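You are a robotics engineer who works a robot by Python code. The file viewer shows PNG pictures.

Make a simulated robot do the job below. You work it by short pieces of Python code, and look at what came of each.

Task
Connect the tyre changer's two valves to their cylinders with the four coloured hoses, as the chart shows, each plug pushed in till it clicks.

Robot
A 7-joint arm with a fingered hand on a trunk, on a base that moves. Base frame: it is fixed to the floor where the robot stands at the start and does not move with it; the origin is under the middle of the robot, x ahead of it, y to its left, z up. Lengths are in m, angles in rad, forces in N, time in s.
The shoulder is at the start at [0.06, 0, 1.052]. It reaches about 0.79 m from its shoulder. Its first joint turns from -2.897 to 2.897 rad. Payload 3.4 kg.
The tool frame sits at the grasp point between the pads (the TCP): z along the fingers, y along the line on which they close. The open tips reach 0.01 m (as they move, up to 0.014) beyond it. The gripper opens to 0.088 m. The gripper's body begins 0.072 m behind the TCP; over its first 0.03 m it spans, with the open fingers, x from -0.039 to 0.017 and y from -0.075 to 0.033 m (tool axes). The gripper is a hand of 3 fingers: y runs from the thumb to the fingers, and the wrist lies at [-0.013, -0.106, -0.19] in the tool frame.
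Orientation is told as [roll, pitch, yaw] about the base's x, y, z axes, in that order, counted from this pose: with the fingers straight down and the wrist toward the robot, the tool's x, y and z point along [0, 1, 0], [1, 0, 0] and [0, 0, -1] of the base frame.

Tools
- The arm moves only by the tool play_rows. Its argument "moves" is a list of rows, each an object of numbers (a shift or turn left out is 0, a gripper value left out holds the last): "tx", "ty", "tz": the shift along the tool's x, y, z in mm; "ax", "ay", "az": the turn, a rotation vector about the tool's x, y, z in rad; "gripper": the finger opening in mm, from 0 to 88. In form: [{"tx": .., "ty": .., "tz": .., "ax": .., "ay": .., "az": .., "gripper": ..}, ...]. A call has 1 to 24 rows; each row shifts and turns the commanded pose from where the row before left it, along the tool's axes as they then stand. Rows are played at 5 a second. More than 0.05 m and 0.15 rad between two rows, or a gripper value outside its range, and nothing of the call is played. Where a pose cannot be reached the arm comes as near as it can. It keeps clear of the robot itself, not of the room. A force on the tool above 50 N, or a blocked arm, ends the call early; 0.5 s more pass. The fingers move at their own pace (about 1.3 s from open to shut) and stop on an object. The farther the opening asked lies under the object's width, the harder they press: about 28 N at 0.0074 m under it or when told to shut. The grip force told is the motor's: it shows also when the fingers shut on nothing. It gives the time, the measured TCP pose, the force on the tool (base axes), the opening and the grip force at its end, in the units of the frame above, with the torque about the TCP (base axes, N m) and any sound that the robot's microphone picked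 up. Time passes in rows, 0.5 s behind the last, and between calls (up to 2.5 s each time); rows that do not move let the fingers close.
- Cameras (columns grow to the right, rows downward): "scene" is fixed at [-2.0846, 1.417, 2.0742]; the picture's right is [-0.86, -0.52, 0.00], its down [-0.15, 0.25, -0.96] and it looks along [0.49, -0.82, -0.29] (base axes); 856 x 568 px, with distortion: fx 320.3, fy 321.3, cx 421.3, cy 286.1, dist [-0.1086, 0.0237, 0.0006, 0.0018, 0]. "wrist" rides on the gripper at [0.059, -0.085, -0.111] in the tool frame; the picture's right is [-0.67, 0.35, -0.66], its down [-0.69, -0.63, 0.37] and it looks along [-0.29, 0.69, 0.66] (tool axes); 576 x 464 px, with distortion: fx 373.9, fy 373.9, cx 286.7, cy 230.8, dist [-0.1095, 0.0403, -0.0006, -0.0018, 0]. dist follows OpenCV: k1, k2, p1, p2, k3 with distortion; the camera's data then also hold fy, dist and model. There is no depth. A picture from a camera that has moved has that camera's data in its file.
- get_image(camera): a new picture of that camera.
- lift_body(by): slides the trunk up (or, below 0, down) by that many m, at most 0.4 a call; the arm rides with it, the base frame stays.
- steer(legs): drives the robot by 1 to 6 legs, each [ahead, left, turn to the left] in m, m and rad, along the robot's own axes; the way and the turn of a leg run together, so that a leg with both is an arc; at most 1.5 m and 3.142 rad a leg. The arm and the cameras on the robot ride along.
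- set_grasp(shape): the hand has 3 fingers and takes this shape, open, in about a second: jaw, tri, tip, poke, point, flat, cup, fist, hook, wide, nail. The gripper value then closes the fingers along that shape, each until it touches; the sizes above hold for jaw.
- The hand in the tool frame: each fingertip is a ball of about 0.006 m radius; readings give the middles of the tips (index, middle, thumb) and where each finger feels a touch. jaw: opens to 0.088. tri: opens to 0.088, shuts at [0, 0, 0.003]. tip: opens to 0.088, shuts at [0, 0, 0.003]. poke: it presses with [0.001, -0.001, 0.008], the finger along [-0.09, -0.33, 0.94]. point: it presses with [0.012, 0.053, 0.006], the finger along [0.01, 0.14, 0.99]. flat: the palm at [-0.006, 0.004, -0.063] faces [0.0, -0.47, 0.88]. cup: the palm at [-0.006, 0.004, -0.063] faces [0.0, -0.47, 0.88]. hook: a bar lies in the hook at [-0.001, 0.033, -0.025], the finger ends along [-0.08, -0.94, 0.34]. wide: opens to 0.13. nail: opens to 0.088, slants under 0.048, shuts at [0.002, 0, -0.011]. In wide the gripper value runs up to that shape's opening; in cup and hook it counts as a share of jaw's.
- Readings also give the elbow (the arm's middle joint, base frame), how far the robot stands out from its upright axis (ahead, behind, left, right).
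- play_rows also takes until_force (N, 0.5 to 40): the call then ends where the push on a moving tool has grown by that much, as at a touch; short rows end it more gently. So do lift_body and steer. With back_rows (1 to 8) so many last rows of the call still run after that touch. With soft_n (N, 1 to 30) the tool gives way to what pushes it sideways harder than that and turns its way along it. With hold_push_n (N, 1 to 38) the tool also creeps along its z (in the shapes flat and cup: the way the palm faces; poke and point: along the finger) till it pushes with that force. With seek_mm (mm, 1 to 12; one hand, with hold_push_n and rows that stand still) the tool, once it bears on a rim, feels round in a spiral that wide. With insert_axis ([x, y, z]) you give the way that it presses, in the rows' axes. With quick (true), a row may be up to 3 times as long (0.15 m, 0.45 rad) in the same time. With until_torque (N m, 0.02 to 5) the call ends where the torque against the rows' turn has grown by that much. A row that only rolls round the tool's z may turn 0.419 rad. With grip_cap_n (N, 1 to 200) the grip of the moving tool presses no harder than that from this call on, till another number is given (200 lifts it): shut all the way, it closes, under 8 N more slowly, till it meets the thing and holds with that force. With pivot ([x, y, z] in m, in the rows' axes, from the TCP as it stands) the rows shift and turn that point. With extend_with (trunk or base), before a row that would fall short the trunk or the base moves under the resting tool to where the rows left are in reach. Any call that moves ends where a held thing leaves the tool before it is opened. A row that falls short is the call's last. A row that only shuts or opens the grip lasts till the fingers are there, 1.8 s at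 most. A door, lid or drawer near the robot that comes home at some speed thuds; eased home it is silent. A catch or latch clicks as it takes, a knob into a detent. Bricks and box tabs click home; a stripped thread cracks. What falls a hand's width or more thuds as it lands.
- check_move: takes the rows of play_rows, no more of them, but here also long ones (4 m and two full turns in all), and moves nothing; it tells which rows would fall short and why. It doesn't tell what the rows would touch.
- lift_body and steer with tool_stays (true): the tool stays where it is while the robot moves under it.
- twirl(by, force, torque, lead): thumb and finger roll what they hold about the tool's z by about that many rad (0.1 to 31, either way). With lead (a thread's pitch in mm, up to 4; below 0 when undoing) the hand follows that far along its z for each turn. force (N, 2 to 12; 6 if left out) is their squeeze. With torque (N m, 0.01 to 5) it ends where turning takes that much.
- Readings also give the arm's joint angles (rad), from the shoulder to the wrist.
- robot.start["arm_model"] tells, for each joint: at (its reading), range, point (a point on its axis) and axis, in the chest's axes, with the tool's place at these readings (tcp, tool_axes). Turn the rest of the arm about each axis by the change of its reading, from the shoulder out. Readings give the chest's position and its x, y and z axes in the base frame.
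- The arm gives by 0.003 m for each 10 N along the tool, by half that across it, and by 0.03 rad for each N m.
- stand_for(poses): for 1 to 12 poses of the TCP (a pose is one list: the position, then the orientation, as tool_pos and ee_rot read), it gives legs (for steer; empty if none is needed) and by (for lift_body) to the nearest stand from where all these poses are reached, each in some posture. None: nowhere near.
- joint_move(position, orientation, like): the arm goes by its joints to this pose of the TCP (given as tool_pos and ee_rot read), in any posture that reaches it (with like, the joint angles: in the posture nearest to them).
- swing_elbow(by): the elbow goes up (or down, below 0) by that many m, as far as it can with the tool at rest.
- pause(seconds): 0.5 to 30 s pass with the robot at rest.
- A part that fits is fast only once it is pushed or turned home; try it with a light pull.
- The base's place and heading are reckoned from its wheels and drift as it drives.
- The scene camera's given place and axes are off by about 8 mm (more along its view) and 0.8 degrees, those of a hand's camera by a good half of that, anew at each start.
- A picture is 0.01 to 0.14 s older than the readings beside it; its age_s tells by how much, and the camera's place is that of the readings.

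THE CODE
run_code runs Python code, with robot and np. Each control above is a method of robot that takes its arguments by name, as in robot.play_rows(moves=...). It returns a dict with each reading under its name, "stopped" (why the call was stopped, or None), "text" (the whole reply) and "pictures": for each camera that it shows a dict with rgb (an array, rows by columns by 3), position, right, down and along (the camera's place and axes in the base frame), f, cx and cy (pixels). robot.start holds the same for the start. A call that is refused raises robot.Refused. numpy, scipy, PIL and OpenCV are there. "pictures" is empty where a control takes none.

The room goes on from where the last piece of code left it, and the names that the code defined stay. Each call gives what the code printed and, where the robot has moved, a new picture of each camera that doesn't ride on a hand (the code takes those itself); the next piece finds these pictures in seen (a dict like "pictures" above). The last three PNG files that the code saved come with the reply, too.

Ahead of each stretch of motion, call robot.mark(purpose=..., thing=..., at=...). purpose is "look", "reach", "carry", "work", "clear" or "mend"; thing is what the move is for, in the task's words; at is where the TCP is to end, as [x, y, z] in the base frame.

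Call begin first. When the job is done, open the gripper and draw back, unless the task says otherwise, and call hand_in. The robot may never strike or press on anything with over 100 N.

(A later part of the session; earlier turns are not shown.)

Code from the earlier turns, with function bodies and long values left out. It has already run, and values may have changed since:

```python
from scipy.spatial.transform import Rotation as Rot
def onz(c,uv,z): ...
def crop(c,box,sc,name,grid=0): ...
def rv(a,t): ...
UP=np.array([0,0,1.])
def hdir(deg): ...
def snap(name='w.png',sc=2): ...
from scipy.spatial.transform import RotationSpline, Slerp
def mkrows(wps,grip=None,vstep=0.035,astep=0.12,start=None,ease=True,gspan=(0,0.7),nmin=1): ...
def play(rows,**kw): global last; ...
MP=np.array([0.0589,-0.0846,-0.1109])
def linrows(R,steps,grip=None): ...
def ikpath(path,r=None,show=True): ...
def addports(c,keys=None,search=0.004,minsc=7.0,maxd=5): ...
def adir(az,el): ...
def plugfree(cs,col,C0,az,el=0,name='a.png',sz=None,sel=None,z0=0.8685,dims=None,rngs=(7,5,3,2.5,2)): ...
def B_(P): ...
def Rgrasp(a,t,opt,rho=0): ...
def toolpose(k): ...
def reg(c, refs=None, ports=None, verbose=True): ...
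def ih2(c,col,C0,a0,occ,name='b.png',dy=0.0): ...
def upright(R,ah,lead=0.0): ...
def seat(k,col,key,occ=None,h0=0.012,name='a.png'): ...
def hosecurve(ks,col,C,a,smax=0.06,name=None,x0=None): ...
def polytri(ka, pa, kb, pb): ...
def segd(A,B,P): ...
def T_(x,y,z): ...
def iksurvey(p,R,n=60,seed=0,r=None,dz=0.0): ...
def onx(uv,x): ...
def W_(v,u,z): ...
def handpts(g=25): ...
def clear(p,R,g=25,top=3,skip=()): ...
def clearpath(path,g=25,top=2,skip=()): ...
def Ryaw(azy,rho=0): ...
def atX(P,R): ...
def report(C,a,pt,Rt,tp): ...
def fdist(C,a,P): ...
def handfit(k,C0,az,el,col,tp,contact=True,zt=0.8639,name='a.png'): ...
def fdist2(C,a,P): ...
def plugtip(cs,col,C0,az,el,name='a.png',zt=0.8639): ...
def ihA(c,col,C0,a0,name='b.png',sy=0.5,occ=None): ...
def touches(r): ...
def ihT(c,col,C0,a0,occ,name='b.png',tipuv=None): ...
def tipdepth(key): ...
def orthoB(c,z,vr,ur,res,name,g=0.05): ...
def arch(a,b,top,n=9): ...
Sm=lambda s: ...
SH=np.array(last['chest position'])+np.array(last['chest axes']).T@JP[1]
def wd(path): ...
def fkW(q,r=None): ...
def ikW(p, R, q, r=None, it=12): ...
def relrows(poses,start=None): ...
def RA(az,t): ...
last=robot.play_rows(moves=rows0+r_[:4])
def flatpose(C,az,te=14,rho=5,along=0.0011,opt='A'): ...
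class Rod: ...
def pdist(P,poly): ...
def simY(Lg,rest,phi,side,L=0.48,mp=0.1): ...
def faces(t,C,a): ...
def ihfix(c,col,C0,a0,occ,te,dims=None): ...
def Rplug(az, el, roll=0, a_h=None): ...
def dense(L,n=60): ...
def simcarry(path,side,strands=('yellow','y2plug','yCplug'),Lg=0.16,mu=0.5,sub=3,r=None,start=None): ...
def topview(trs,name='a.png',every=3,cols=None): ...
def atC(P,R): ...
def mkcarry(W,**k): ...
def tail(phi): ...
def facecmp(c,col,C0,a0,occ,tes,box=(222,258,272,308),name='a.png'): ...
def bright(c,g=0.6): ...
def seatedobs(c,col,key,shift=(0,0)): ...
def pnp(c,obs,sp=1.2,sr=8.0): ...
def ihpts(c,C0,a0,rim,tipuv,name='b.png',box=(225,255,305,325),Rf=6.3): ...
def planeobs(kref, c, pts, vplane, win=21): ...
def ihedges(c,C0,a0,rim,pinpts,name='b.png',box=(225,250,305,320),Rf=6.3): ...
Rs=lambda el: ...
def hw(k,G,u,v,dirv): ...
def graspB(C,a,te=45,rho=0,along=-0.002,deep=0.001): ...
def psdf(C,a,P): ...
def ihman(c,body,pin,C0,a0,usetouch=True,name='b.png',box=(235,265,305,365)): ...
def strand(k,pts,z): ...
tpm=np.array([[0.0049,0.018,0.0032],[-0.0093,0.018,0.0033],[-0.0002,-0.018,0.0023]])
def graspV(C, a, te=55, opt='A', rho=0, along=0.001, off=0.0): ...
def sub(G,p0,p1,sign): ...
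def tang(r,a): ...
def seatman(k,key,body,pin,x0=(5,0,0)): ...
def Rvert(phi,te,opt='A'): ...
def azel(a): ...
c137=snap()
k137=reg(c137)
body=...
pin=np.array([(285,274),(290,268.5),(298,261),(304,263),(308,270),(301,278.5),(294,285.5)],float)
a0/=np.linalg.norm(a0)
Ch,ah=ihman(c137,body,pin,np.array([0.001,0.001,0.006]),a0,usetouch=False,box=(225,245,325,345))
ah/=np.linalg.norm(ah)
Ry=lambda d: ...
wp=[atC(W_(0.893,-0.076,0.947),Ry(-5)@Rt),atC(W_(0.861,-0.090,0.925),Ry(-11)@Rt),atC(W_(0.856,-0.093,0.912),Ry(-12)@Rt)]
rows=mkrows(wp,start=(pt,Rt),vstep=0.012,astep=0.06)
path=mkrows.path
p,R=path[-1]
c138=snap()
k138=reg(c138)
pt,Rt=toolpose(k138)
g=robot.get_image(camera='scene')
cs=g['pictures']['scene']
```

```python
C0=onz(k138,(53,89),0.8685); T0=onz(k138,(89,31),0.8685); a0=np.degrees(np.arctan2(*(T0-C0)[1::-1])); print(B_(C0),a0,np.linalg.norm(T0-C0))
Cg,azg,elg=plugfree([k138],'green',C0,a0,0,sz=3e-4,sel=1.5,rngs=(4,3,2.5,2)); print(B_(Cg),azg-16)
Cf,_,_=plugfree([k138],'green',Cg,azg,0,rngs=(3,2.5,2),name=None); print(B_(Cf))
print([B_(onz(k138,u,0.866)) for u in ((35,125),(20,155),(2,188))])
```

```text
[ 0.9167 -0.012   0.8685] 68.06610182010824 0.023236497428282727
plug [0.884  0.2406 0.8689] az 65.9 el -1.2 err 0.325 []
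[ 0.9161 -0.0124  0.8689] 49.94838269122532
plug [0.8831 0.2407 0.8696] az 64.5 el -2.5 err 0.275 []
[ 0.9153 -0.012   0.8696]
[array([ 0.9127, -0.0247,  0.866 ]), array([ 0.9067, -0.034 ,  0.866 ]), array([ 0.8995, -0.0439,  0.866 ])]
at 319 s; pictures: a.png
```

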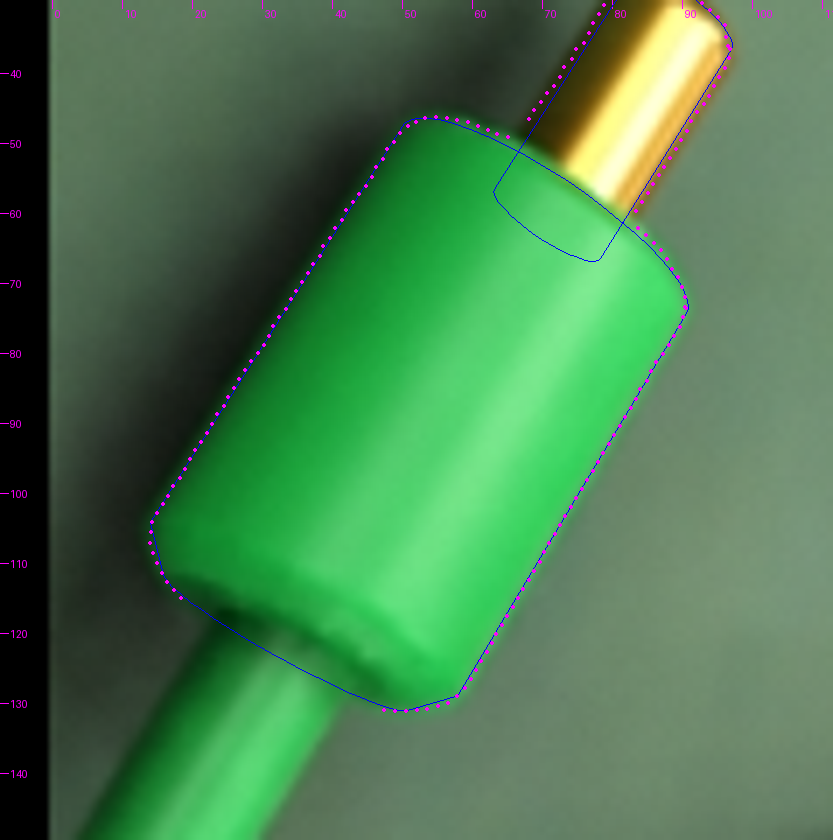

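```python
pg,Rg=flatpose(Cg,azg,te=7,rho=2,along=0.001)
Rm=Slerp([0,1],Rot.from_matrix([Rt,Rg]))(0.6).as_matrix()
rows=mkrows([(W_(0.918,-0.028,0.94),Rm),(pg+[0,0,0.022],Rg)],start=(pt,Rt),vstep=0.025,astep=0.125,grip=24,gspan=(0,1)); print(len(rows)); print(min(clear(p,R,25,1,('table',)) for p,R in mkrows.path)); print(clear(pg,Rg,25,3))
robot.mark(purpose='mend',thing='green hose plug, picked up again after it slipped',at=[float(x) for x in pg])
play(rows)
c139=snap(); addports(c139,['A']); k139=reg(c139); pt,Rt=toolpose(k139); print(B_(pt),(pt-pg).round(4),Rot.from_matrix(Rt@Rg.T).as_rotvec().round(4))
Cg,azg,elg=plugfree([k139],'green',Cg,azg,0,sz=3e-4,sel=1.5,rngs=(5,3,2.5,2)); print(B_(Cg),azg-16)
```

```text
14
[(np.float64(9.2), 'rodA', 'middle')]
[(np.float64(-0.1), 'table', 'middle'), (np.float64(7.3), 'rodA', 'middle'), (np.float64(13.4), 'plate', 'middle')]
stopped None
time_s 322.6
tool_pos [0.8832, 0.2414, 0.8937]
ee_rot [0.126, -0.033, -0.422]
contact_force [-0.5, 0.1, -1.2]
moment [-0.02, 0.01, -0.03]
finger_gap 0.0252
grasp_force 0.0
fingertips [[0.0047, 0.0168, 0.0027], [-0.0101, 0.0182, 0.0025], [0.0003, -0.0194, 0.0026]]
joint angles [-0.901, 0.918, -0.527, 1.232, -0.304, 0.789, 1.55]
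elbow [0.537, 0.0692, 1.1897]
   joints allow a turn about the tool's z of: [0.524, -2.443]
   robot x, y, heading: [0.3829, -0.1507, 0.276]
   chest position: [0.3784, -0.1464, 1.0526]
A [433.5 203.2] [ 1.8 -0.3] 3.27 3.7 False
reg [-0.4 -0.5  0.4  0.2  1.4 -1.4] [101, 98, 104, 168] 0 tool [0.8842 0.2402 0.8939] read [0.8832 0.2414 0.8937]
[ 0.9161 -0.0128  0.8939] [ 0.     -0.0008  0.0228] [ 0.0045 -0.0002 -0.0047]
plug [0.8824 0.2398 0.8685] az 64.6 el -0.4 err 0.361 []
[ 0.9143 -0.0127  0.8685] 48.566198051068284
at 323 s; pictures: scene, w.png, a.png
```

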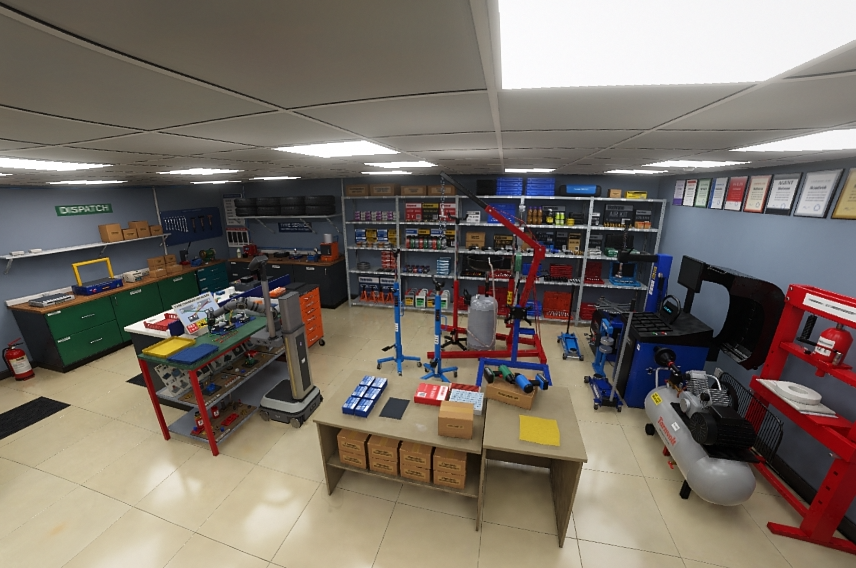

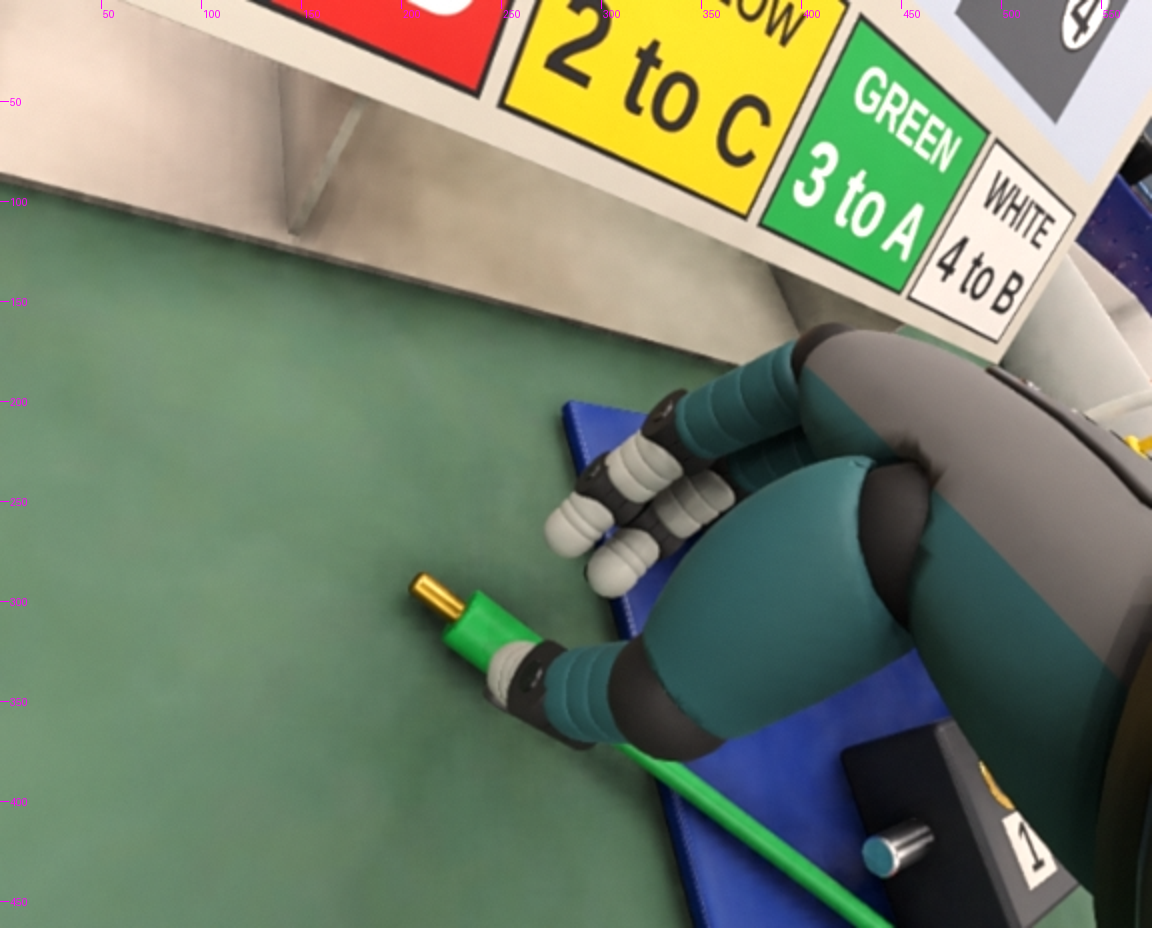

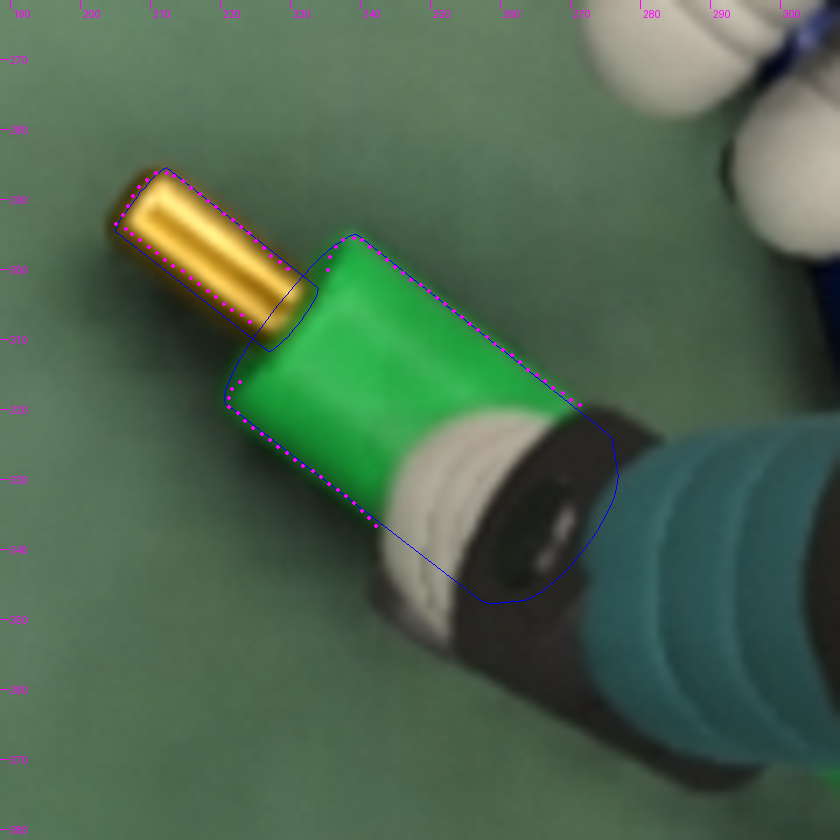

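```python
print([B_(onz(k139,u,0.871)) for u in ((350,402),(400,437),(435,460))],'spool',B_(onz(k139,(439,428),0.888)))
Cg=Cg+W_(0.0006,0,0); azg=65.0
pg,Rg=flatpose(Cg,azg,te=7,rho=2,along=0.001)
rows=mkrows([(pg+[0,0,0.010],Rg),(pg+[0,0,0.003],Rg)],start=(pt,Rt),vstep=0.009,astep=0.08,ease=False)
play(rows)
play(linrows(Rg,[(0,0,-0.002),(0,0,-0.0012)]),until_force=2.0)
play([dict(gripper=0),{}],grip_cap_n=4)
c140=snap(None); k140=reg(c140); pt,Rt=toolpose(k140); print(B_(pt))
a0=Rt.T@hdir(azg); print(tang(last,a0))
report(Cg,hdir(azg),pt,Rt,last['fingertips'])
crop(bright(c140),(215,255,325,345),10,'b.png',10)
```

```text
[array([ 0.87  , -0.0591,  0.871 ]), array([ 0.8464, -0.0879,  0.871 ]), array([ 0.8285, -0.1108,  0.871 ])] spool [ 0.846  -0.0991  0.888 ]
stopped None
time_s 323.6
tool_pos [0.8822, 0.2406, 0.8743]
ee_rot [0.118, -0.042, -0.43]
contact_force [-0.1, -0.3, 0.1]
moment [0.0, 0.01, 0.01]
finger_gap 0.0252
grasp_force 0.0
fingertips [[0.0047, 0.0168, 0.0027], [-0.0101, 0.0182, 0.0025], [0.0003, -0.0194, 0.0026]]
joint angles [-0.911, 0.962, -0.534, 1.232, -0.307, 0.77, 1.588]
elbow [0.5382, 0.0774, 1.1782]
   joints allow a turn about the tool's z of: [0.524, -2.618]
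   robot x, y, heading: [0.3829, -0.1507, 0.276]
   chest position: [0.3785, -0.1463, 1.0526]
stopped None
time_s 324.3
tool_pos [0.8813, 0.2407, 0.8712]
ee_rot [0.118, -0.042, -0.43]
contact_force [0.5, -0.5, 0.5]
moment [0.04, 0.02, 0.02]
finger_gap 0.0252
grasp_force 0.0
fingertips [[0.0047, 0.0168, 0.0027], [-0.0101, 0.0182, 0.0025], [0.0003, -0.0194, 0.0026]]
joint angles [-0.911, 0.969, -0.534, 1.23, -0.307, 0.764, 1.592]
elbow [0.54, 0.0771, 1.1757]
   touch: [-, -, [-0.0044, -0.0204, 0.0084]]
   joints allow a turn about the tool's z of: [0.524, -2.618]
   robot x, y, heading: [0.3829, -0.1507, 0.276]
   chest position: [0.3784, -0.1463, 1.0526]
stopped None
time_s 325.5
tool_pos [0.8811, 0.2408, 0.8711]
ee_rot [0.118, -0.042, -0.43]
contact_force [0.5, 0.4, 0.7]
moment [-0.01, 0.01, -0.05]
finger_gap 0.0112
grasp_force 4.1
fingertips [[0.0057, 0.0101, 0.0037], [-0.0098, 0.0101, 0.0029], [-0.0007, -0.0125, 0.0022]]
joint angles [-0.911, 0.969, -0.534, 1.23, -0.305, 0.764, 1.592]
elbow [0.54, 0.0771, 1.1757]
   mean force: [0.14, -0.31, 1.18]
   touch: [[0.0053, 0.0062, 0.003], [-0.0109, 0.0051, 0.0051], [0.0008, -0.0084, 0.0028]]
   joints allow a turn about the tool's z of: [0.524, -2.618]
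   robot x, y, heading: [0.3829, -0.1507, 0.276]
   chest position: [0.3784, -0.1463, 1.0526]
reg [-0.6 -1.6  0.1  1.4  1.7 -1.2] [240, 118, 127, 128] 0 tool [0.8826 0.2405 0.8714] read [0.8811 0.2408 0.8711]
[ 0.9147 -0.0121  0.8714]
[9, -25, -6]
 tool C [-0.7  0.4  2.8] a [0.993 0.004 0.12 ] t_eff 6.9
   index along 6.5 dist 9.7 deep 0.1
   middle along -9.0 dist 9.8 deep 1.2
   thumb along -0.2 dist 12.9 deep -0.6
at 325 s; pictures: scene, b.png
```

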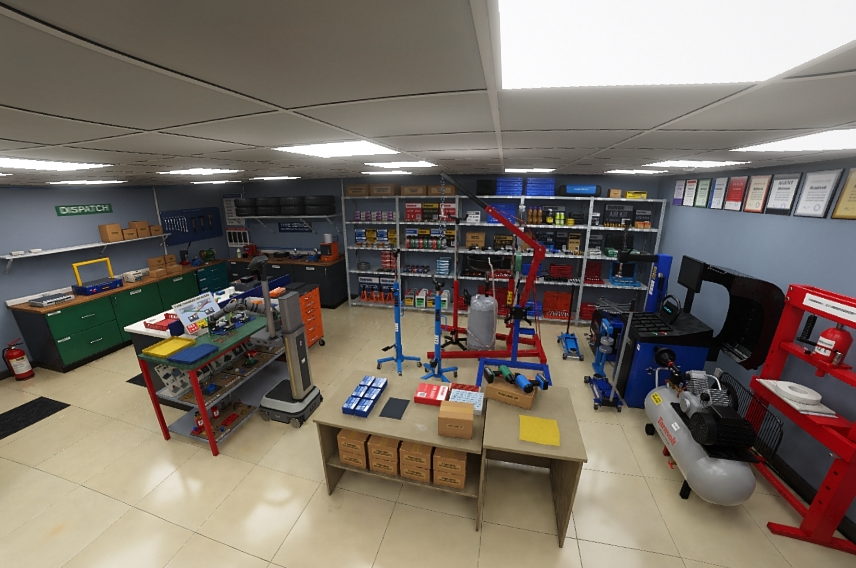

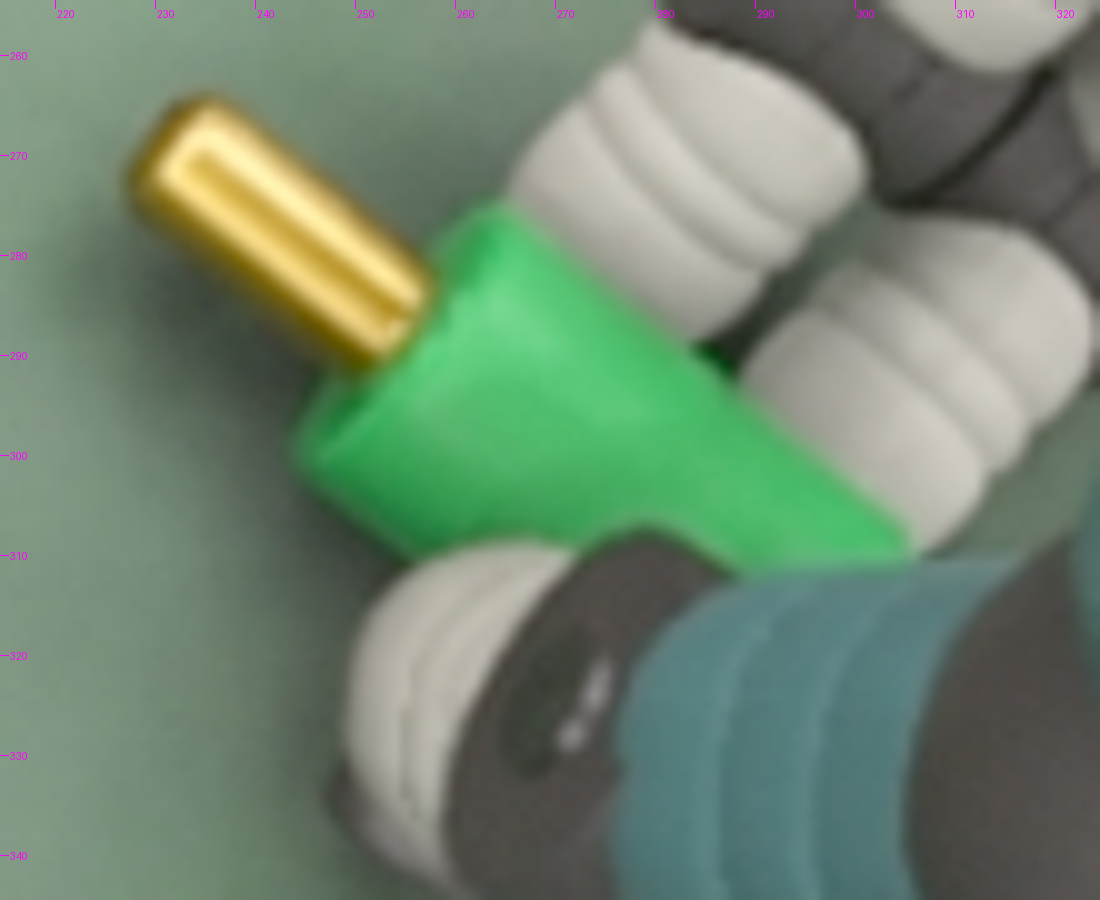

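```python
ah=np.array([0.993,-0.02,0.115]); ah/=np.linalg.norm(ah); Ch=np.array([-0.001,-0.001,0.003]); print(azel(Rt@ah))
W=[(0.914,-0.010,0.895,52,4),(0.910,-0.010,0.94,64,9),(0.897,-0.035,0.966,82,9),(0.868,-0.078,0.955,88,8),(0.858,-0.092,0.93,88,6),(0.857,-0.093,0.915,88,4)]
rows,path=mkcarry(W,vstep=0.016,astep=0.07); print(len(rows)); clearpath(path,g=10); wd(path)
p,R=path[-1]; C=p+R@Ch; pr_,Rr_=graspV(C,R@ah,te=38); print(clear(pr_,Rr_,25,4)); ikpath([path[5],path[10],path[-1],(pr_,Rr_)])
```

```text
(50, 0)
18
[ 0.9149 -0.0114  0.8784] [(np.float64(6.8), 'table', 'middle'), (np.float64(10.5), 'rodA', 'middle')]
[ 0.9151 -0.0105  0.8911] [(np.float64(11.2), 'rodA', 'middle'), (np.float64(19.0), 'table', 'middle')]
[ 0.9148 -0.0103  0.9055] [(np.float64(17.8), 'rodA', 'middle'), (np.float64(32.9), 'table', 'middle')]
[ 0.9138 -0.0102  0.9202] [(np.float64(28.8), 'rodA', 'middle'), (np.float64(46.1), 'cylAB', 'middle')]
[ 0.9123 -0.0102  0.9336] [(np.float64(39.2), 'rodA', 'middle'), (np.float64(51.1), 'cylAB', 'middle')]
[ 0.9109 -0.0103  0.9436] [(np.float64(47.0), 'rodA', 'middle'), (np.float64(56.5), 'cylAB', 'middle')]
[ 0.9093 -0.0122  0.9514] [(np.float64(52.5), 'rodA', 'middle'), (np.float64(60.8), 'cylAB', 'middle')]
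[ 0.9071 -0.0165  0.9586] [(np.float64(56.6), 'rodA', 'middle'), (np.float64(63.2), 'cylAB', 'middle')]
[ 0.9043 -0.0225  0.9645] [(np.float64(59.4), 'rodA', 'middle'), (np.float64(62.8), 'cylAB', 'middle')]
[ 0.9009 -0.0295  0.9682] [(np.float64(59.6), 'cylAB', 'middle'), (np.float64(61.3), 'rodA', 'middle')]
[ 0.8968 -0.0372  0.9691] [(np.float64(54.6), 'cylAB', 'middle'), (np.float64(61.9), 'rodA', 'middle')]
[ 0.8892 -0.0488  0.9675] [(np.float64(46.6), 'cylAB', 'middle'), (np.float64(63.2), 'rodA', 'middle')]
[ 0.8795 -0.0629  0.9641] [(np.float64(39.8), 'cylAB', 'middle'), (np.float64(66.5), 'rodA', 'middle')]
[ 0.8708 -0.0753  0.9596] [(np.float64(36.8), 'cylAB', 'middle'), (np.float64(59.4), 'V12', 'middle')]
[ 0.8645 -0.0843  0.9515] [(np.float64(33.8), 'cylAB', 'middle'), (np.float64(46.8), 'V12', 'middle')]
[ 0.8597 -0.0909  0.9373] [(np.float64(26.3), 'cylAB', 'middle'), (np.float64(31.5), 'V12', 'middle')]
[ 0.8583 -0.0924  0.9251] [(np.float64(18.4), 'cylAB', 'middle'), (np.float64(22.6), 'V12', 'middle')]
[ 0.858  -0.0926  0.9181] [(np.float64(15.0), 'cylAB', 'middle'), (np.float64(19.3), 'V12', 'middle')]
wrist-shoulder [0.504, 0.499, 0.492, 0.484, 0.476, 0.469, 0.465, 0.46, 0.454, 0.448, 0.441, 0.431, 0.417, 0.405, 0.396, 0.388, 0.386, 0.386]
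[(np.float64(10.7), 'cylAB', 'middle'), (np.float64(11.2), 'yellow', 'palm'), (np.float64(20.9), 'V12', 'middle'), (np.float64(21.0), 'sp12', 'thumb')]
[-0.84  0.65 -0.46  1.48 -0.28  0.52  1.31] 0.0 0.0 elbow [0.53 0.03 1.24] wrist [0.76 0.2  1.12]
[-0.51  0.45 -0.15  1.64 -0.16  0.38  0.77] 0.0 0.0 elbow [ 0.54 -0.03  1.27] wrist [0.78 0.14 1.15]
[-0.38  0.38 -0.1   1.92 -0.18  0.19  0.59] 0.0 0.0 elbow [ 0.54 -0.05  1.28] wrist [0.76 0.08 1.1 ]
[ 0.87  0.79  1.08  2.03 -0.01 -0.03  0.09] 0.0 0.0 elbow [ 0.62 -0.21  1.22] wrist [ 0.78 -0.01  1.05]
at 325 s; pictures: none, as the robot has not moved
```

```python
qn=np.array(last['joint angles'])
for v,u,az in ((0.857,-0.093,88),(0.858,-0.088,78),(0.860,-0.085,72),(0.862,-0.075,70),(0.858,-0.078,76),(0.865,-0.07,62)):
    for el in (0,-10):
        p,R=graspV(W_(v,u,0.907+el*5e-4),adir(az+16,el),te=38); q,e,er,_=ikW(p,R,[-0.3,0.4,-0.1,2.0,-0.2,0.2,0.7],it=40)
        print(v,u,az,el,[(float(a),b,c) for a,b,c in clear(p,R,23,4)],q.round(2),round(float(np.linalg.norm(p+R@np.array([-0.013,-0.106,-0.19])-SH)),3))
```

```text
0.857 -0.093 88 0 [(11.1, 'cylAB', 'middle'), (14.1, 'sp12', 'thumb'), (15.5, 'yellow', 'palm'), (18.3, 'V12', 'middle')] [ 0.78  0.72  0.99  2.02 -0.08 -0.04  0.21] 0.364
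0.857 -0.093 88 -10 [(10.4, 'cylAB', 'index'), (10.5, 'sp12', 'thumb'), (18.5, 'V12', 'middle'), (24.0, 'plate', 'middle')] [ 0.47  0.53  0.71  2.   -0.06 -0.    0.3 ] 0.368
0.858 -0.088 78 0 [(12.2, 'cylAB', 'index'), (17.6, 'V12', 'middle'), (19.9, 'sp12', 'thumb'), (27.4, 'yellow', 'palm')] [ 0.5   0.52  0.74  2.09 -0.1  -0.18  0.55] 0.348
0.858 -0.088 78 -10 [(10.6, 'cylAB', 'index'), (17.2, 'sp12', 'thumb'), (18.0, 'V12', 'middle'), (24.0, 'plate', 'middle')] [ 0.02  0.4   0.27  2.04 -0.06 -0.07  0.63] 0.359
0.86 -0.085 72 0 [(11.9, 'cylAB', 'index'), (17.7, 'V12', 'middle'), (22.2, 'sp12', 'middle'), (27.9, 'plate', 'middle')] [ 0.18  0.42  0.43  2.11 -0.05 -0.23  0.73] 0.344
0.86 -0.085 72 -10 [(9.9, 'cylAB', 'index'), (18.1, 'V12', 'middle'), (20.8, 'sp12', 'middle'), (24.0, 'plate', 'middle')] [-0.38  0.39 -0.11  2.04 -0.05 -0.08  0.83] 0.359
0.862 -0.075 70 0 [(10.7, 'cylAB', 'index'), (23.6, 'V12', 'middleP'), (27.2, 'sp12', 'middle'), (27.9, 'plate', 'middle')] [-0.03  0.41  0.25  2.1  -0.   -0.24  0.79] 0.346
0.862 -0.075 70 -10 [(9.4, 'cylAB', 'index'), (24.0, 'plate', 'middle'), (25.7, 'V12', 'middle'), (25.8, 'sp12', 'middle')] [-0.57  0.41 -0.28  2.02 -0.05 -0.07  0.93] 0.363
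0.858 -0.078 76 0 [(12.8, 'cylAB', 'index'), (23.4, 'V12', 'middleP'), (24.2, 'sp12', 'middle'), (27.9, 'plate', 'middle')] [ 0.34  0.47  0.59  2.09 -0.08 -0.21  0.65] 0.348
0.858 -0.078 76 -10 [(12.1, 'cylAB', 'index'), (22.7, 'sp12', 'middle'), (24.0, 'plate', 'middle'), (24.9, 'V12', 'middle')] [-0.19  0.4   0.09  2.03 -0.05 -0.08  0.72] 0.361
0.865 -0.07 62 0 [(10.8, 'cylAB', 'index'), (23.4, 'V12', 'middleP'), (27.9, 'plate', 'middle'), (29.8, 'sp12', 'middle')] [-0.62  0.42 -0.31  2.1   0.12 -0.23  0.98] 0.347
0.865 -0.07 62 -10 [(9.0, 'cylAB', 'index'), (24.0, 'plate', 'middle'), (25.7, 'V12', 'middleP'), (28.4, 'sp12', 'middle')] [-0.95  0.5  -0.64  2.   -0.04 -0.02  1.18] 0.368
at 325 s; pictures: none, as the robot has not moved
```

```python
W=[(0.914,-0.010,0.895,52,4),(0.910,-0.010,0.94,64,9),(0.897,-0.035,0.966,80,9),(0.868,-0.074,0.955,82,8),(0.857,-0.086,0.93,79,6),(0.855,-0.087,0.914,78,4)]
rows,path=mkcarry(W,vstep=0.016,astep=0.07); print(len(rows),min(clear(p,R,10,1,('table',)) for p,R in path))
robot.mark(purpose='carry',thing='green hose plug, set down over the valve edge for a steeper grip',at=[float(x) for x in path[-1][0]])
play([dict(gripper=0),{}]+rows,grip_cap_n=12)
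c141=snap(); addports(c141); k141=reg(c141); pt,Rt=toolpose(k141); print(B_(pt),tang(last,ah))
g=robot.get_image(camera='scene'); cs=g['pictures']['scene']; crop(cs,(200,305,255,350),18,'s.png',5)
```

```text
17 [(np.float64(10.5), 'rodA', 'middle')]
stopped None
time_s 329.9
tool_pos [0.8466, 0.1529, 0.9171]
ee_rot [0.179, 0.011, 0.048]
contact_force [-0.1, 0.7, -0.8]
moment [0.01, 0.0, 0.04]
finger_gap 0.0094
grasp_force 11.8
fingertips [[0.0041, 0.0101, 0.0034], [-0.0092, 0.0078, 0.0026], [0.0024, -0.012, 0.0016]]
joint angles [-0.703, 0.412, -0.387, 1.911, -0.339, 0.244, 0.99]
elbow [0.5224, -0.0282, 1.2804]
   touch: [[0.0055, 0.006, 0.0038], [-0.0092, 0.0047, 0.0031], [0.0012, -0.0086, 0.0015]]
   joints allow a turn about the tool's z of: [2.094, -2.793]
   robot x, y, heading: [0.3829, -0.1507, 0.276]
   chest position: [0.3783, -0.1466, 1.0526]
p2 [441.3 384.4] [-1.1 -3.3] 8.49 11.4 True
A [351.7 154.4] [-1.4 -3.4] 8.91 10.0 True
reg [-0.5 -1.  -0.3 -1.1  1.9 -2.1] [11, 8, 12] 2 tool [0.8464 0.1518 0.9165] read [0.8466 0.1529 0.9171]
[ 0.8555 -0.0874  0.9165] [-3, -9, -1]
at 330 s; pictures: scene, w.png, s.png
```

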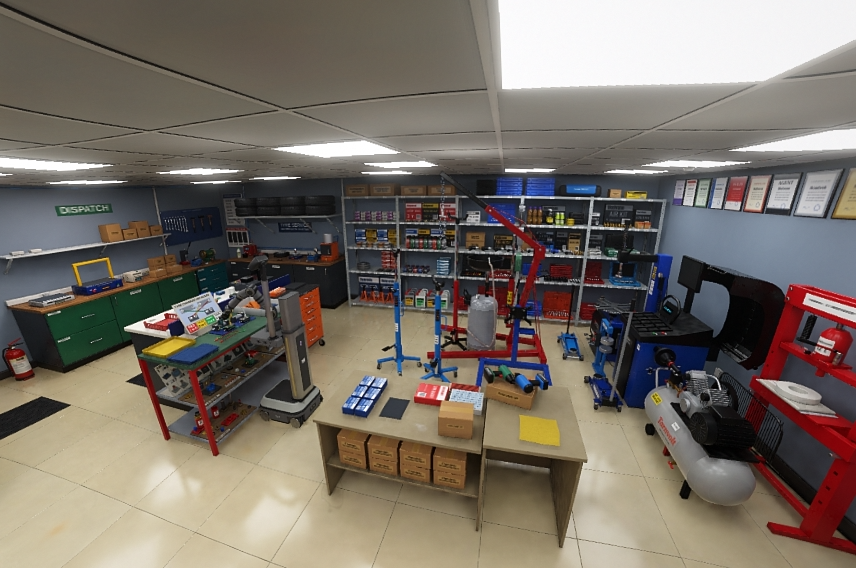

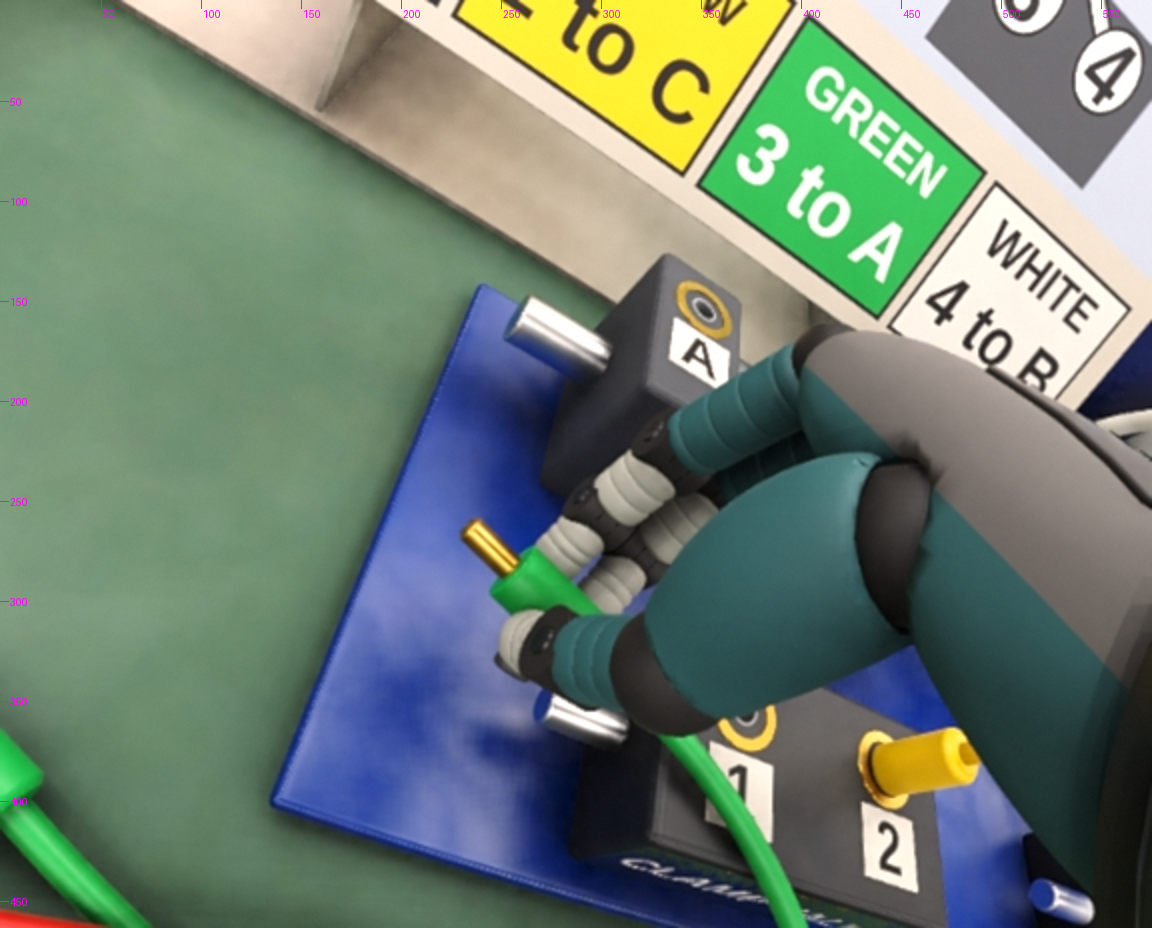

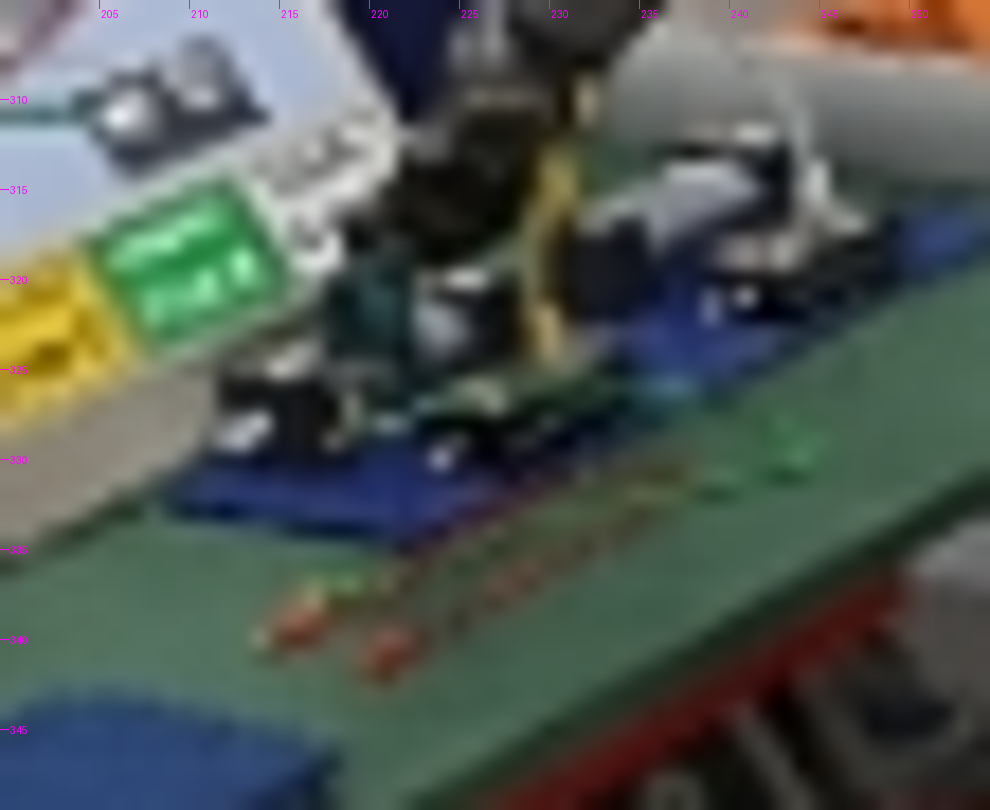

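```python
print([B_(onz(k141,u,0.9085)) for u in ((340,372),(362,398),(381,428),(395,460))])
robot.mark(purpose='mend',thing='green hose plug, let go for a steeper grip',at=[float(x) for x in pt])
play(linrows(Rt,[W_(0.002,-0.002,-0.002),W_(0.001,-0.002,-0.001)])+[dict(gripper=24),{}])
c142=snap(); addports(c142,['A','p2']); k142=reg(c142); pt,Rt=toolpose(k142); print(B_(pt))
crop(bright(c142),(205,235,325,345),9,'b.png',10)
```

```text
[array([ 0.8393, -0.1268,  0.9085]), array([ 0.8316, -0.1401,  0.9085]), array([ 0.8217, -0.1519,  0.9085]), array([ 0.8105, -0.1607,  0.9085])]
stopped None
time_s 331.6
tool_pos [0.8506, 0.1498, 0.9132]
ee_rot [0.179, 0.009, 0.048]
contact_force [-0.1, 0.0, -0.3]
moment [0.04, 0.01, 0.01]
finger_gap 0.0244
grasp_force 0.0
fingertips [[0.0051, 0.0171, 0.0024], [-0.0086, 0.0181, 0.0031], [0.0005, -0.019, 0.0035]]
joint angles [-0.682, 0.422, -0.377, 1.904, -0.332, 0.236, 0.976]
elbow [0.5232, -0.0246, 1.2804]
   mean force: [-0.05, -0.09, 0.26]
   joints allow a turn about the tool's z of: [2.094, -2.793]
   robot x, y, heading: [0.3829, -0.1507, 0.276]
   chest position: [0.3784, -0.1467, 1.0526]
A [349.1 151.7] [-1.6 -3.2] 8.96 10.1 True
p2 [440.9 387.7] [-0.9 -1.5] 8.57 11.4 True
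reg [ 0.6 -1.7 -0.5  0.8  2.6  0.2] [353, 16, 16, 18] 2 tool [0.8508 0.149  0.9138] read [0.8506 0.1498 0.9132]
[ 0.8589 -0.0913  0.9138]
at 332 s; pictures: scene, w.png, b.png
```

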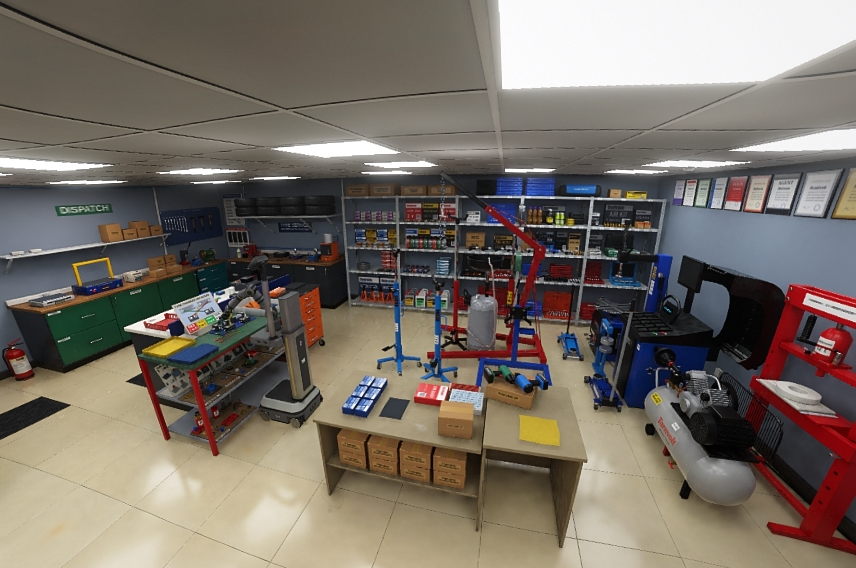

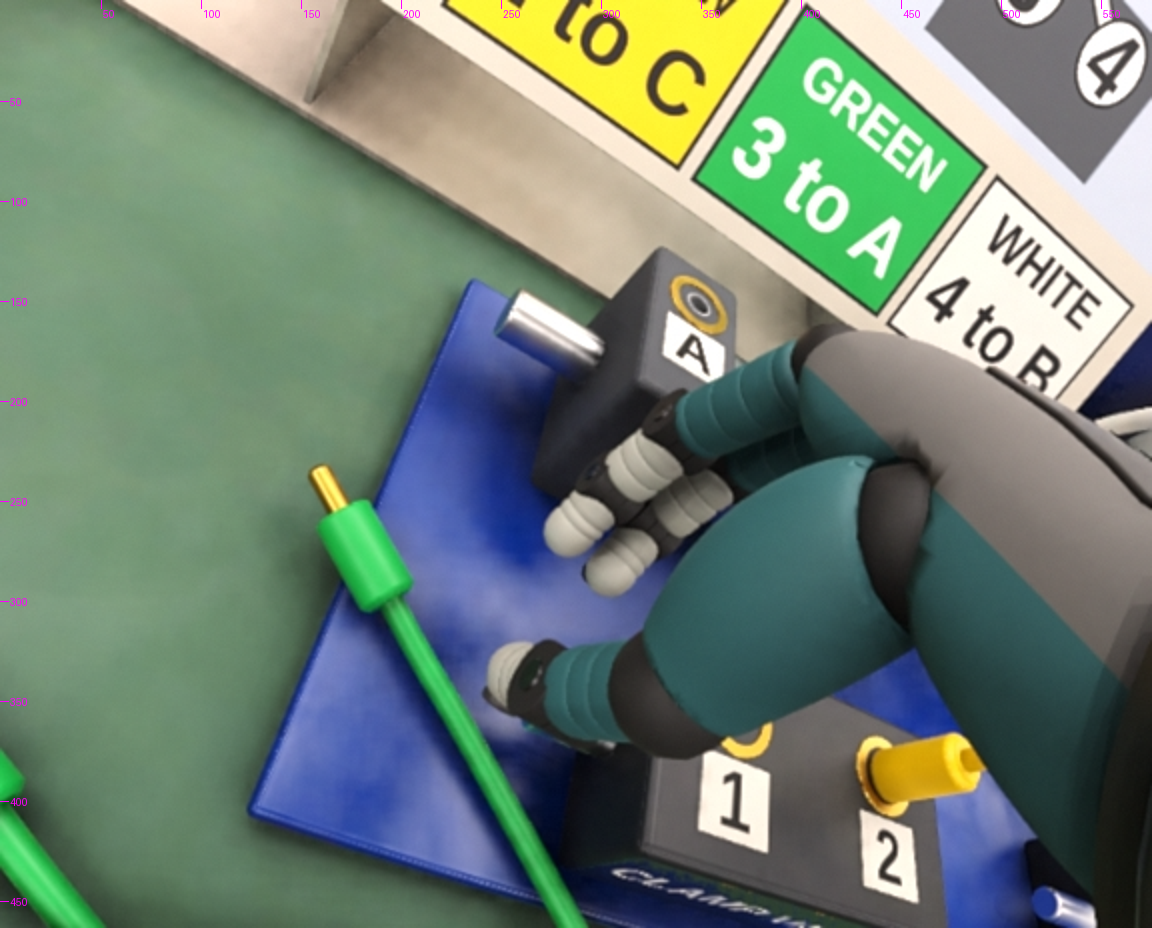

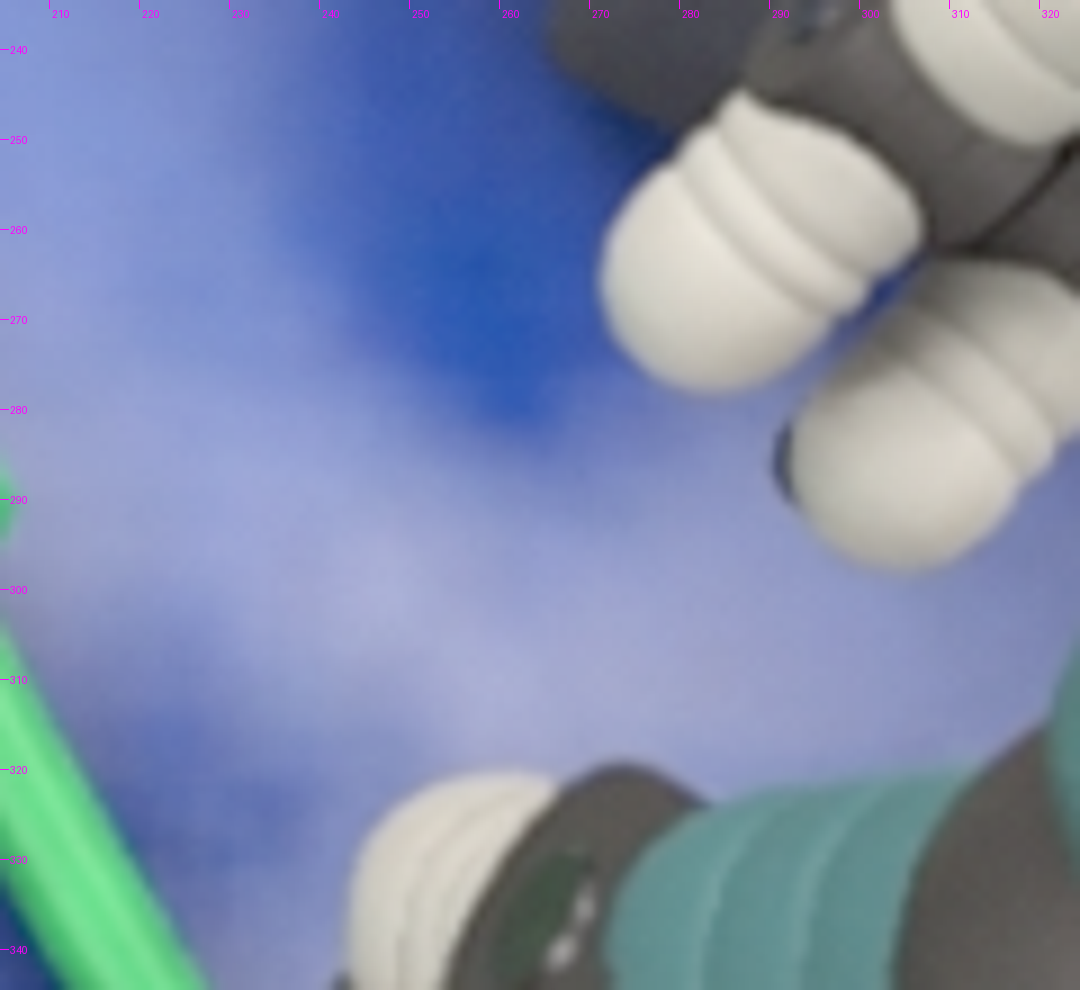

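```python
C0=onz(k142,(183,278),0.8748); T0=onz(k142,(159,235),0.8748); a0=np.degrees(np.arctan2(*(T0-C0)[1::-1])); print(B_(C0),a0,np.linalg.norm(T0-C0))
Cg,azg,elg=plugfree([k142],'green',C0,a0,0,rngs=(5,4,3,2.5,2)); print(B_(Cg),azg-16)
C2,az2,el2=plugfree([k142],'green',Cg,azg,0,z0=0.8748,sz=3e-4,rngs=(3,2.5,2),name=None); print(B_(C2),az2-16)
print('hose',[B_(onz(k142,u,0.872)) for u in ((200,310),(235,370),(270,430),(286,460))])
print('plate edge',[B_(onz(k142,u,0.868)) for u in ((237,141),(190,250),(172,292),(125,403))])
print('other plug',B_(onz(k142,(0,385),0.8685)),[B_(onz(k142,u,0.865)) for u in ((8,412),(40,460))])
```

```text
[ 0.8706 -0.0569  0.8748] 65.65537953758789 0.024695860456921754
plug [0.8508 0.1854 0.8776] az 66.0 el 1.9 err 0.169 []
[ 0.869  -0.0563  0.8776] 50.01416709181562
plug [0.8524 0.1856 0.8749] az 66.6 el 3.3 err 0.251 []
[ 0.8705 -0.0565  0.8749] 50.640972791526025
hose [array([ 0.8602, -0.0705,  0.872 ]), array([ 0.8391, -0.0955,  0.872 ]), array([ 0.8185, -0.1194,  0.872 ]), array([ 0.8081, -0.1304,  0.872 ])]
plate edge [array([ 0.9866, -0.0567,  0.868 ]), array([ 0.8909, -0.0559,  0.868 ]), array([ 0.8649, -0.0555,  0.868 ]), array([ 0.8119, -0.0546,  0.868 ])]
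other plug [ 0.8042 -0.011   0.8685] [array([ 0.7973, -0.0176,  0.865 ]), array([ 0.786 , -0.0348,  0.865 ])]
at 332 s; pictures: a.png
```

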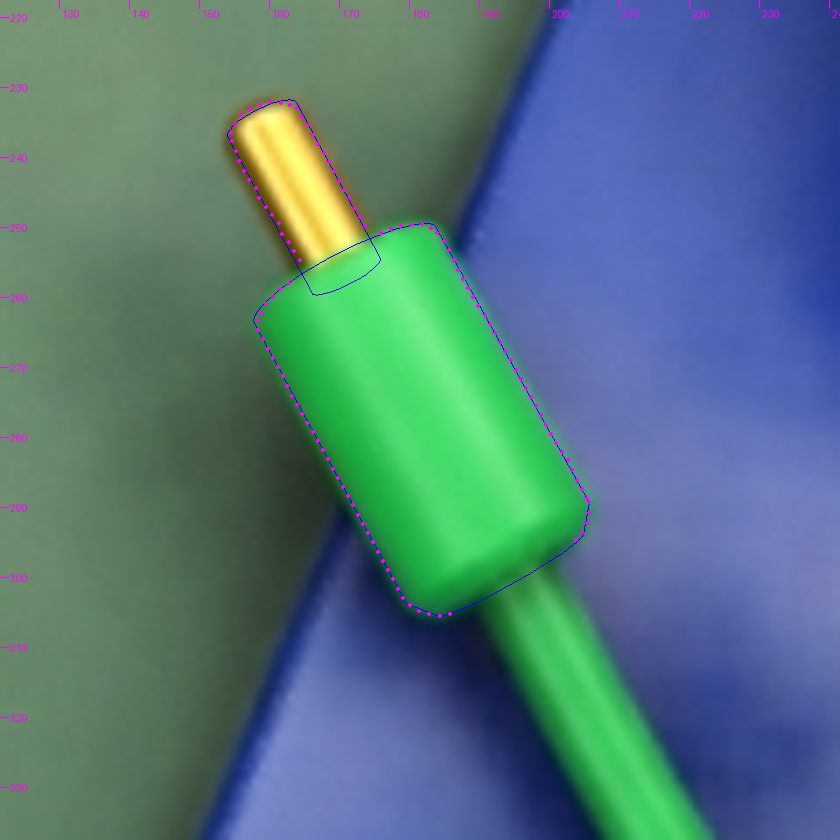

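```python
def graspA(C,a,te,rho=0,along=0.0032,deep=0.0):
    # midpoint of thumb and index on the plug's axis
    R=Rgrasp(a,te,'A',rho); at=R.T@a; n=np.cross(at,[0,1,0]); n/=np.linalg.norm(n)
    G=(tpm[0]+tpm[2])/2; G[1]=-0.0007
    return C-R@(G-along*at-deep*n),R
Cg=W_(0.8702,-0.0565,0.8753); ag=adir(66.5,2.5)
pg,Rg=graspA(Cg,ag,20,18); report(Cg,ag,pg,Rg,tpm)
for t in tpm: print(B_(pg+Rg@t),B_(pg+Rg@(t*[1,0.6,1])))
print(clear(pg,Rg,23,5))
ng=np.cross(Rg.T@ag,[0,1,0]); ng=Rg@ng/np.linalg.norm(ng); print(ng)
pv=pg-0.022*ng
rows=mkrows([(pv,Rg)],start=(pt,Rt),vstep=0.012,astep=0.09); print(len(rows)); clearpath(mkrows.path); wd(mkrows.path); ikpath(mkrows.path)
```

```text
tool C [-0.7 -0.7  1.7] a [ 0.94  -0.     0.342] t_eff 20.0
   index along 5.8 dist 18.7 deep -0.4
   middle along -7.6 dist 19.2 deep 4.5
   thumb along 0.6 dist 17.3 deep 0.4
[ 0.8873 -0.0635  0.8818] [ 0.8821 -0.0591  0.8795]
[ 0.8802 -0.0746  0.8765] [ 0.8749 -0.0701  0.8742]
[ 0.8582 -0.0454  0.8696] [ 0.8634 -0.0499  0.8718]
[(np.float64(1.9), 'table', 'thumb'), (np.float64(2.0), 'plate', 'middle'), (np.float64(20.8), 'cylAB', 'index'), (np.float64(25.9), 'sp12', 'middleP'), (np.float64(29.0), 'V12', 'middleP')]
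[ 0.29992905 -0.08517646 -0.95015132]
9
[ 0.8592 -0.089   0.9129] [(np.float64(10.6), 'cylAB', 'index'), (np.float64(18.2), 'V12', 'middle')]
[ 0.8598 -0.0847  0.9111] [(np.float64(11.4), 'cylAB', 'index'), (np.float64(20.9), 'V12', 'middle')]
[ 0.8606 -0.0797  0.9091] [(np.float64(12.8), 'cylAB', 'index'), (np.float64(23.6), 'sp12', 'middle')]
[ 0.8613 -0.0746  0.907 ] [(np.float64(14.7), 'cylAB', 'index'), (np.float64(24.3), 'sp12', 'middle')]
[ 0.862  -0.0696  0.9049] [(np.float64(17.0), 'cylAB', 'index'), (np.float64(25.0), 'plate', 'thumb')]
[ 0.8628 -0.0646  0.9029] [(np.float64(19.8), 'cylAB', 'index'), (np.float64(22.2), 'plate', 'thumb')]
[ 0.8635 -0.0595  0.9008] [(np.float64(20.5), 'plate', 'thumb'), (np.float64(23.0), 'cylAB', 'index')]
[ 0.8641 -0.0552  0.899 ] [(np.float64(20.2), 'plate', 'thumb'), (np.float64(23.6), 'table', 'thumb')]
[ 0.8644 -0.053   0.8981] [(np.float64(20.5), 'plate', 'thumb'), (np.float64(22.4), 'table', 'thumb')]
wrist-shoulder [0.386, 0.382, 0.377, 0.375, 0.374, 0.375, 0.378, 0.381, 0.384]
[-0.77  0.43 -0.46  1.92 -0.36  0.22  1.05] 0.0 0.0 elbow [ 0.52 -0.02  1.28] wrist [0.74 0.1  1.1 ]
[-0.94  0.48 -0.63  1.94 -0.38  0.17  1.19] 0.0 0.0 elbow [ 0.5  -0.    1.27] wrist [0.73 0.11 1.09]
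[-1.13  0.55 -0.8   1.96 -0.37  0.13  1.32] 0.0 0.0 elbow [0.49 0.02 1.26] wrist [0.72 0.12 1.08]
[-1.27  0.65 -0.94  1.97 -0.29  0.1   1.39] 0.0 0.0 elbow [0.47 0.04 1.25] wrist [0.71 0.13 1.07]
[-1.38  0.75 -1.04  1.97 -0.18  0.09  1.44] 0.0 0.0 elbow [0.45 0.06 1.23] wrist [0.7  0.14 1.06]
[-1.47  0.86 -1.11  1.97 -0.06  0.1   1.48] 0.0 0.0 elbow [0.43 0.08 1.21] wrist [0.69 0.15 1.05]
[-1.54  0.97 -1.16  1.96  0.06  0.12  1.51] 0.0 0.0 elbow [0.41 0.09 1.19] wrist [0.68 0.16 1.04]
[-1.59  1.07 -1.2   1.94  0.17  0.15  1.53] 0.0 0.0 elbow [0.4  0.1  1.17] wrist [0.67 0.17 1.03]
[-1.61  1.13 -1.22  1.93  0.24  0.18  1.52] 0.0 0.0 elbow [0.39 0.11 1.15] wrist [0.67 0.17 1.03]
at 332 s; pictures: none, as the robot has not moved
```

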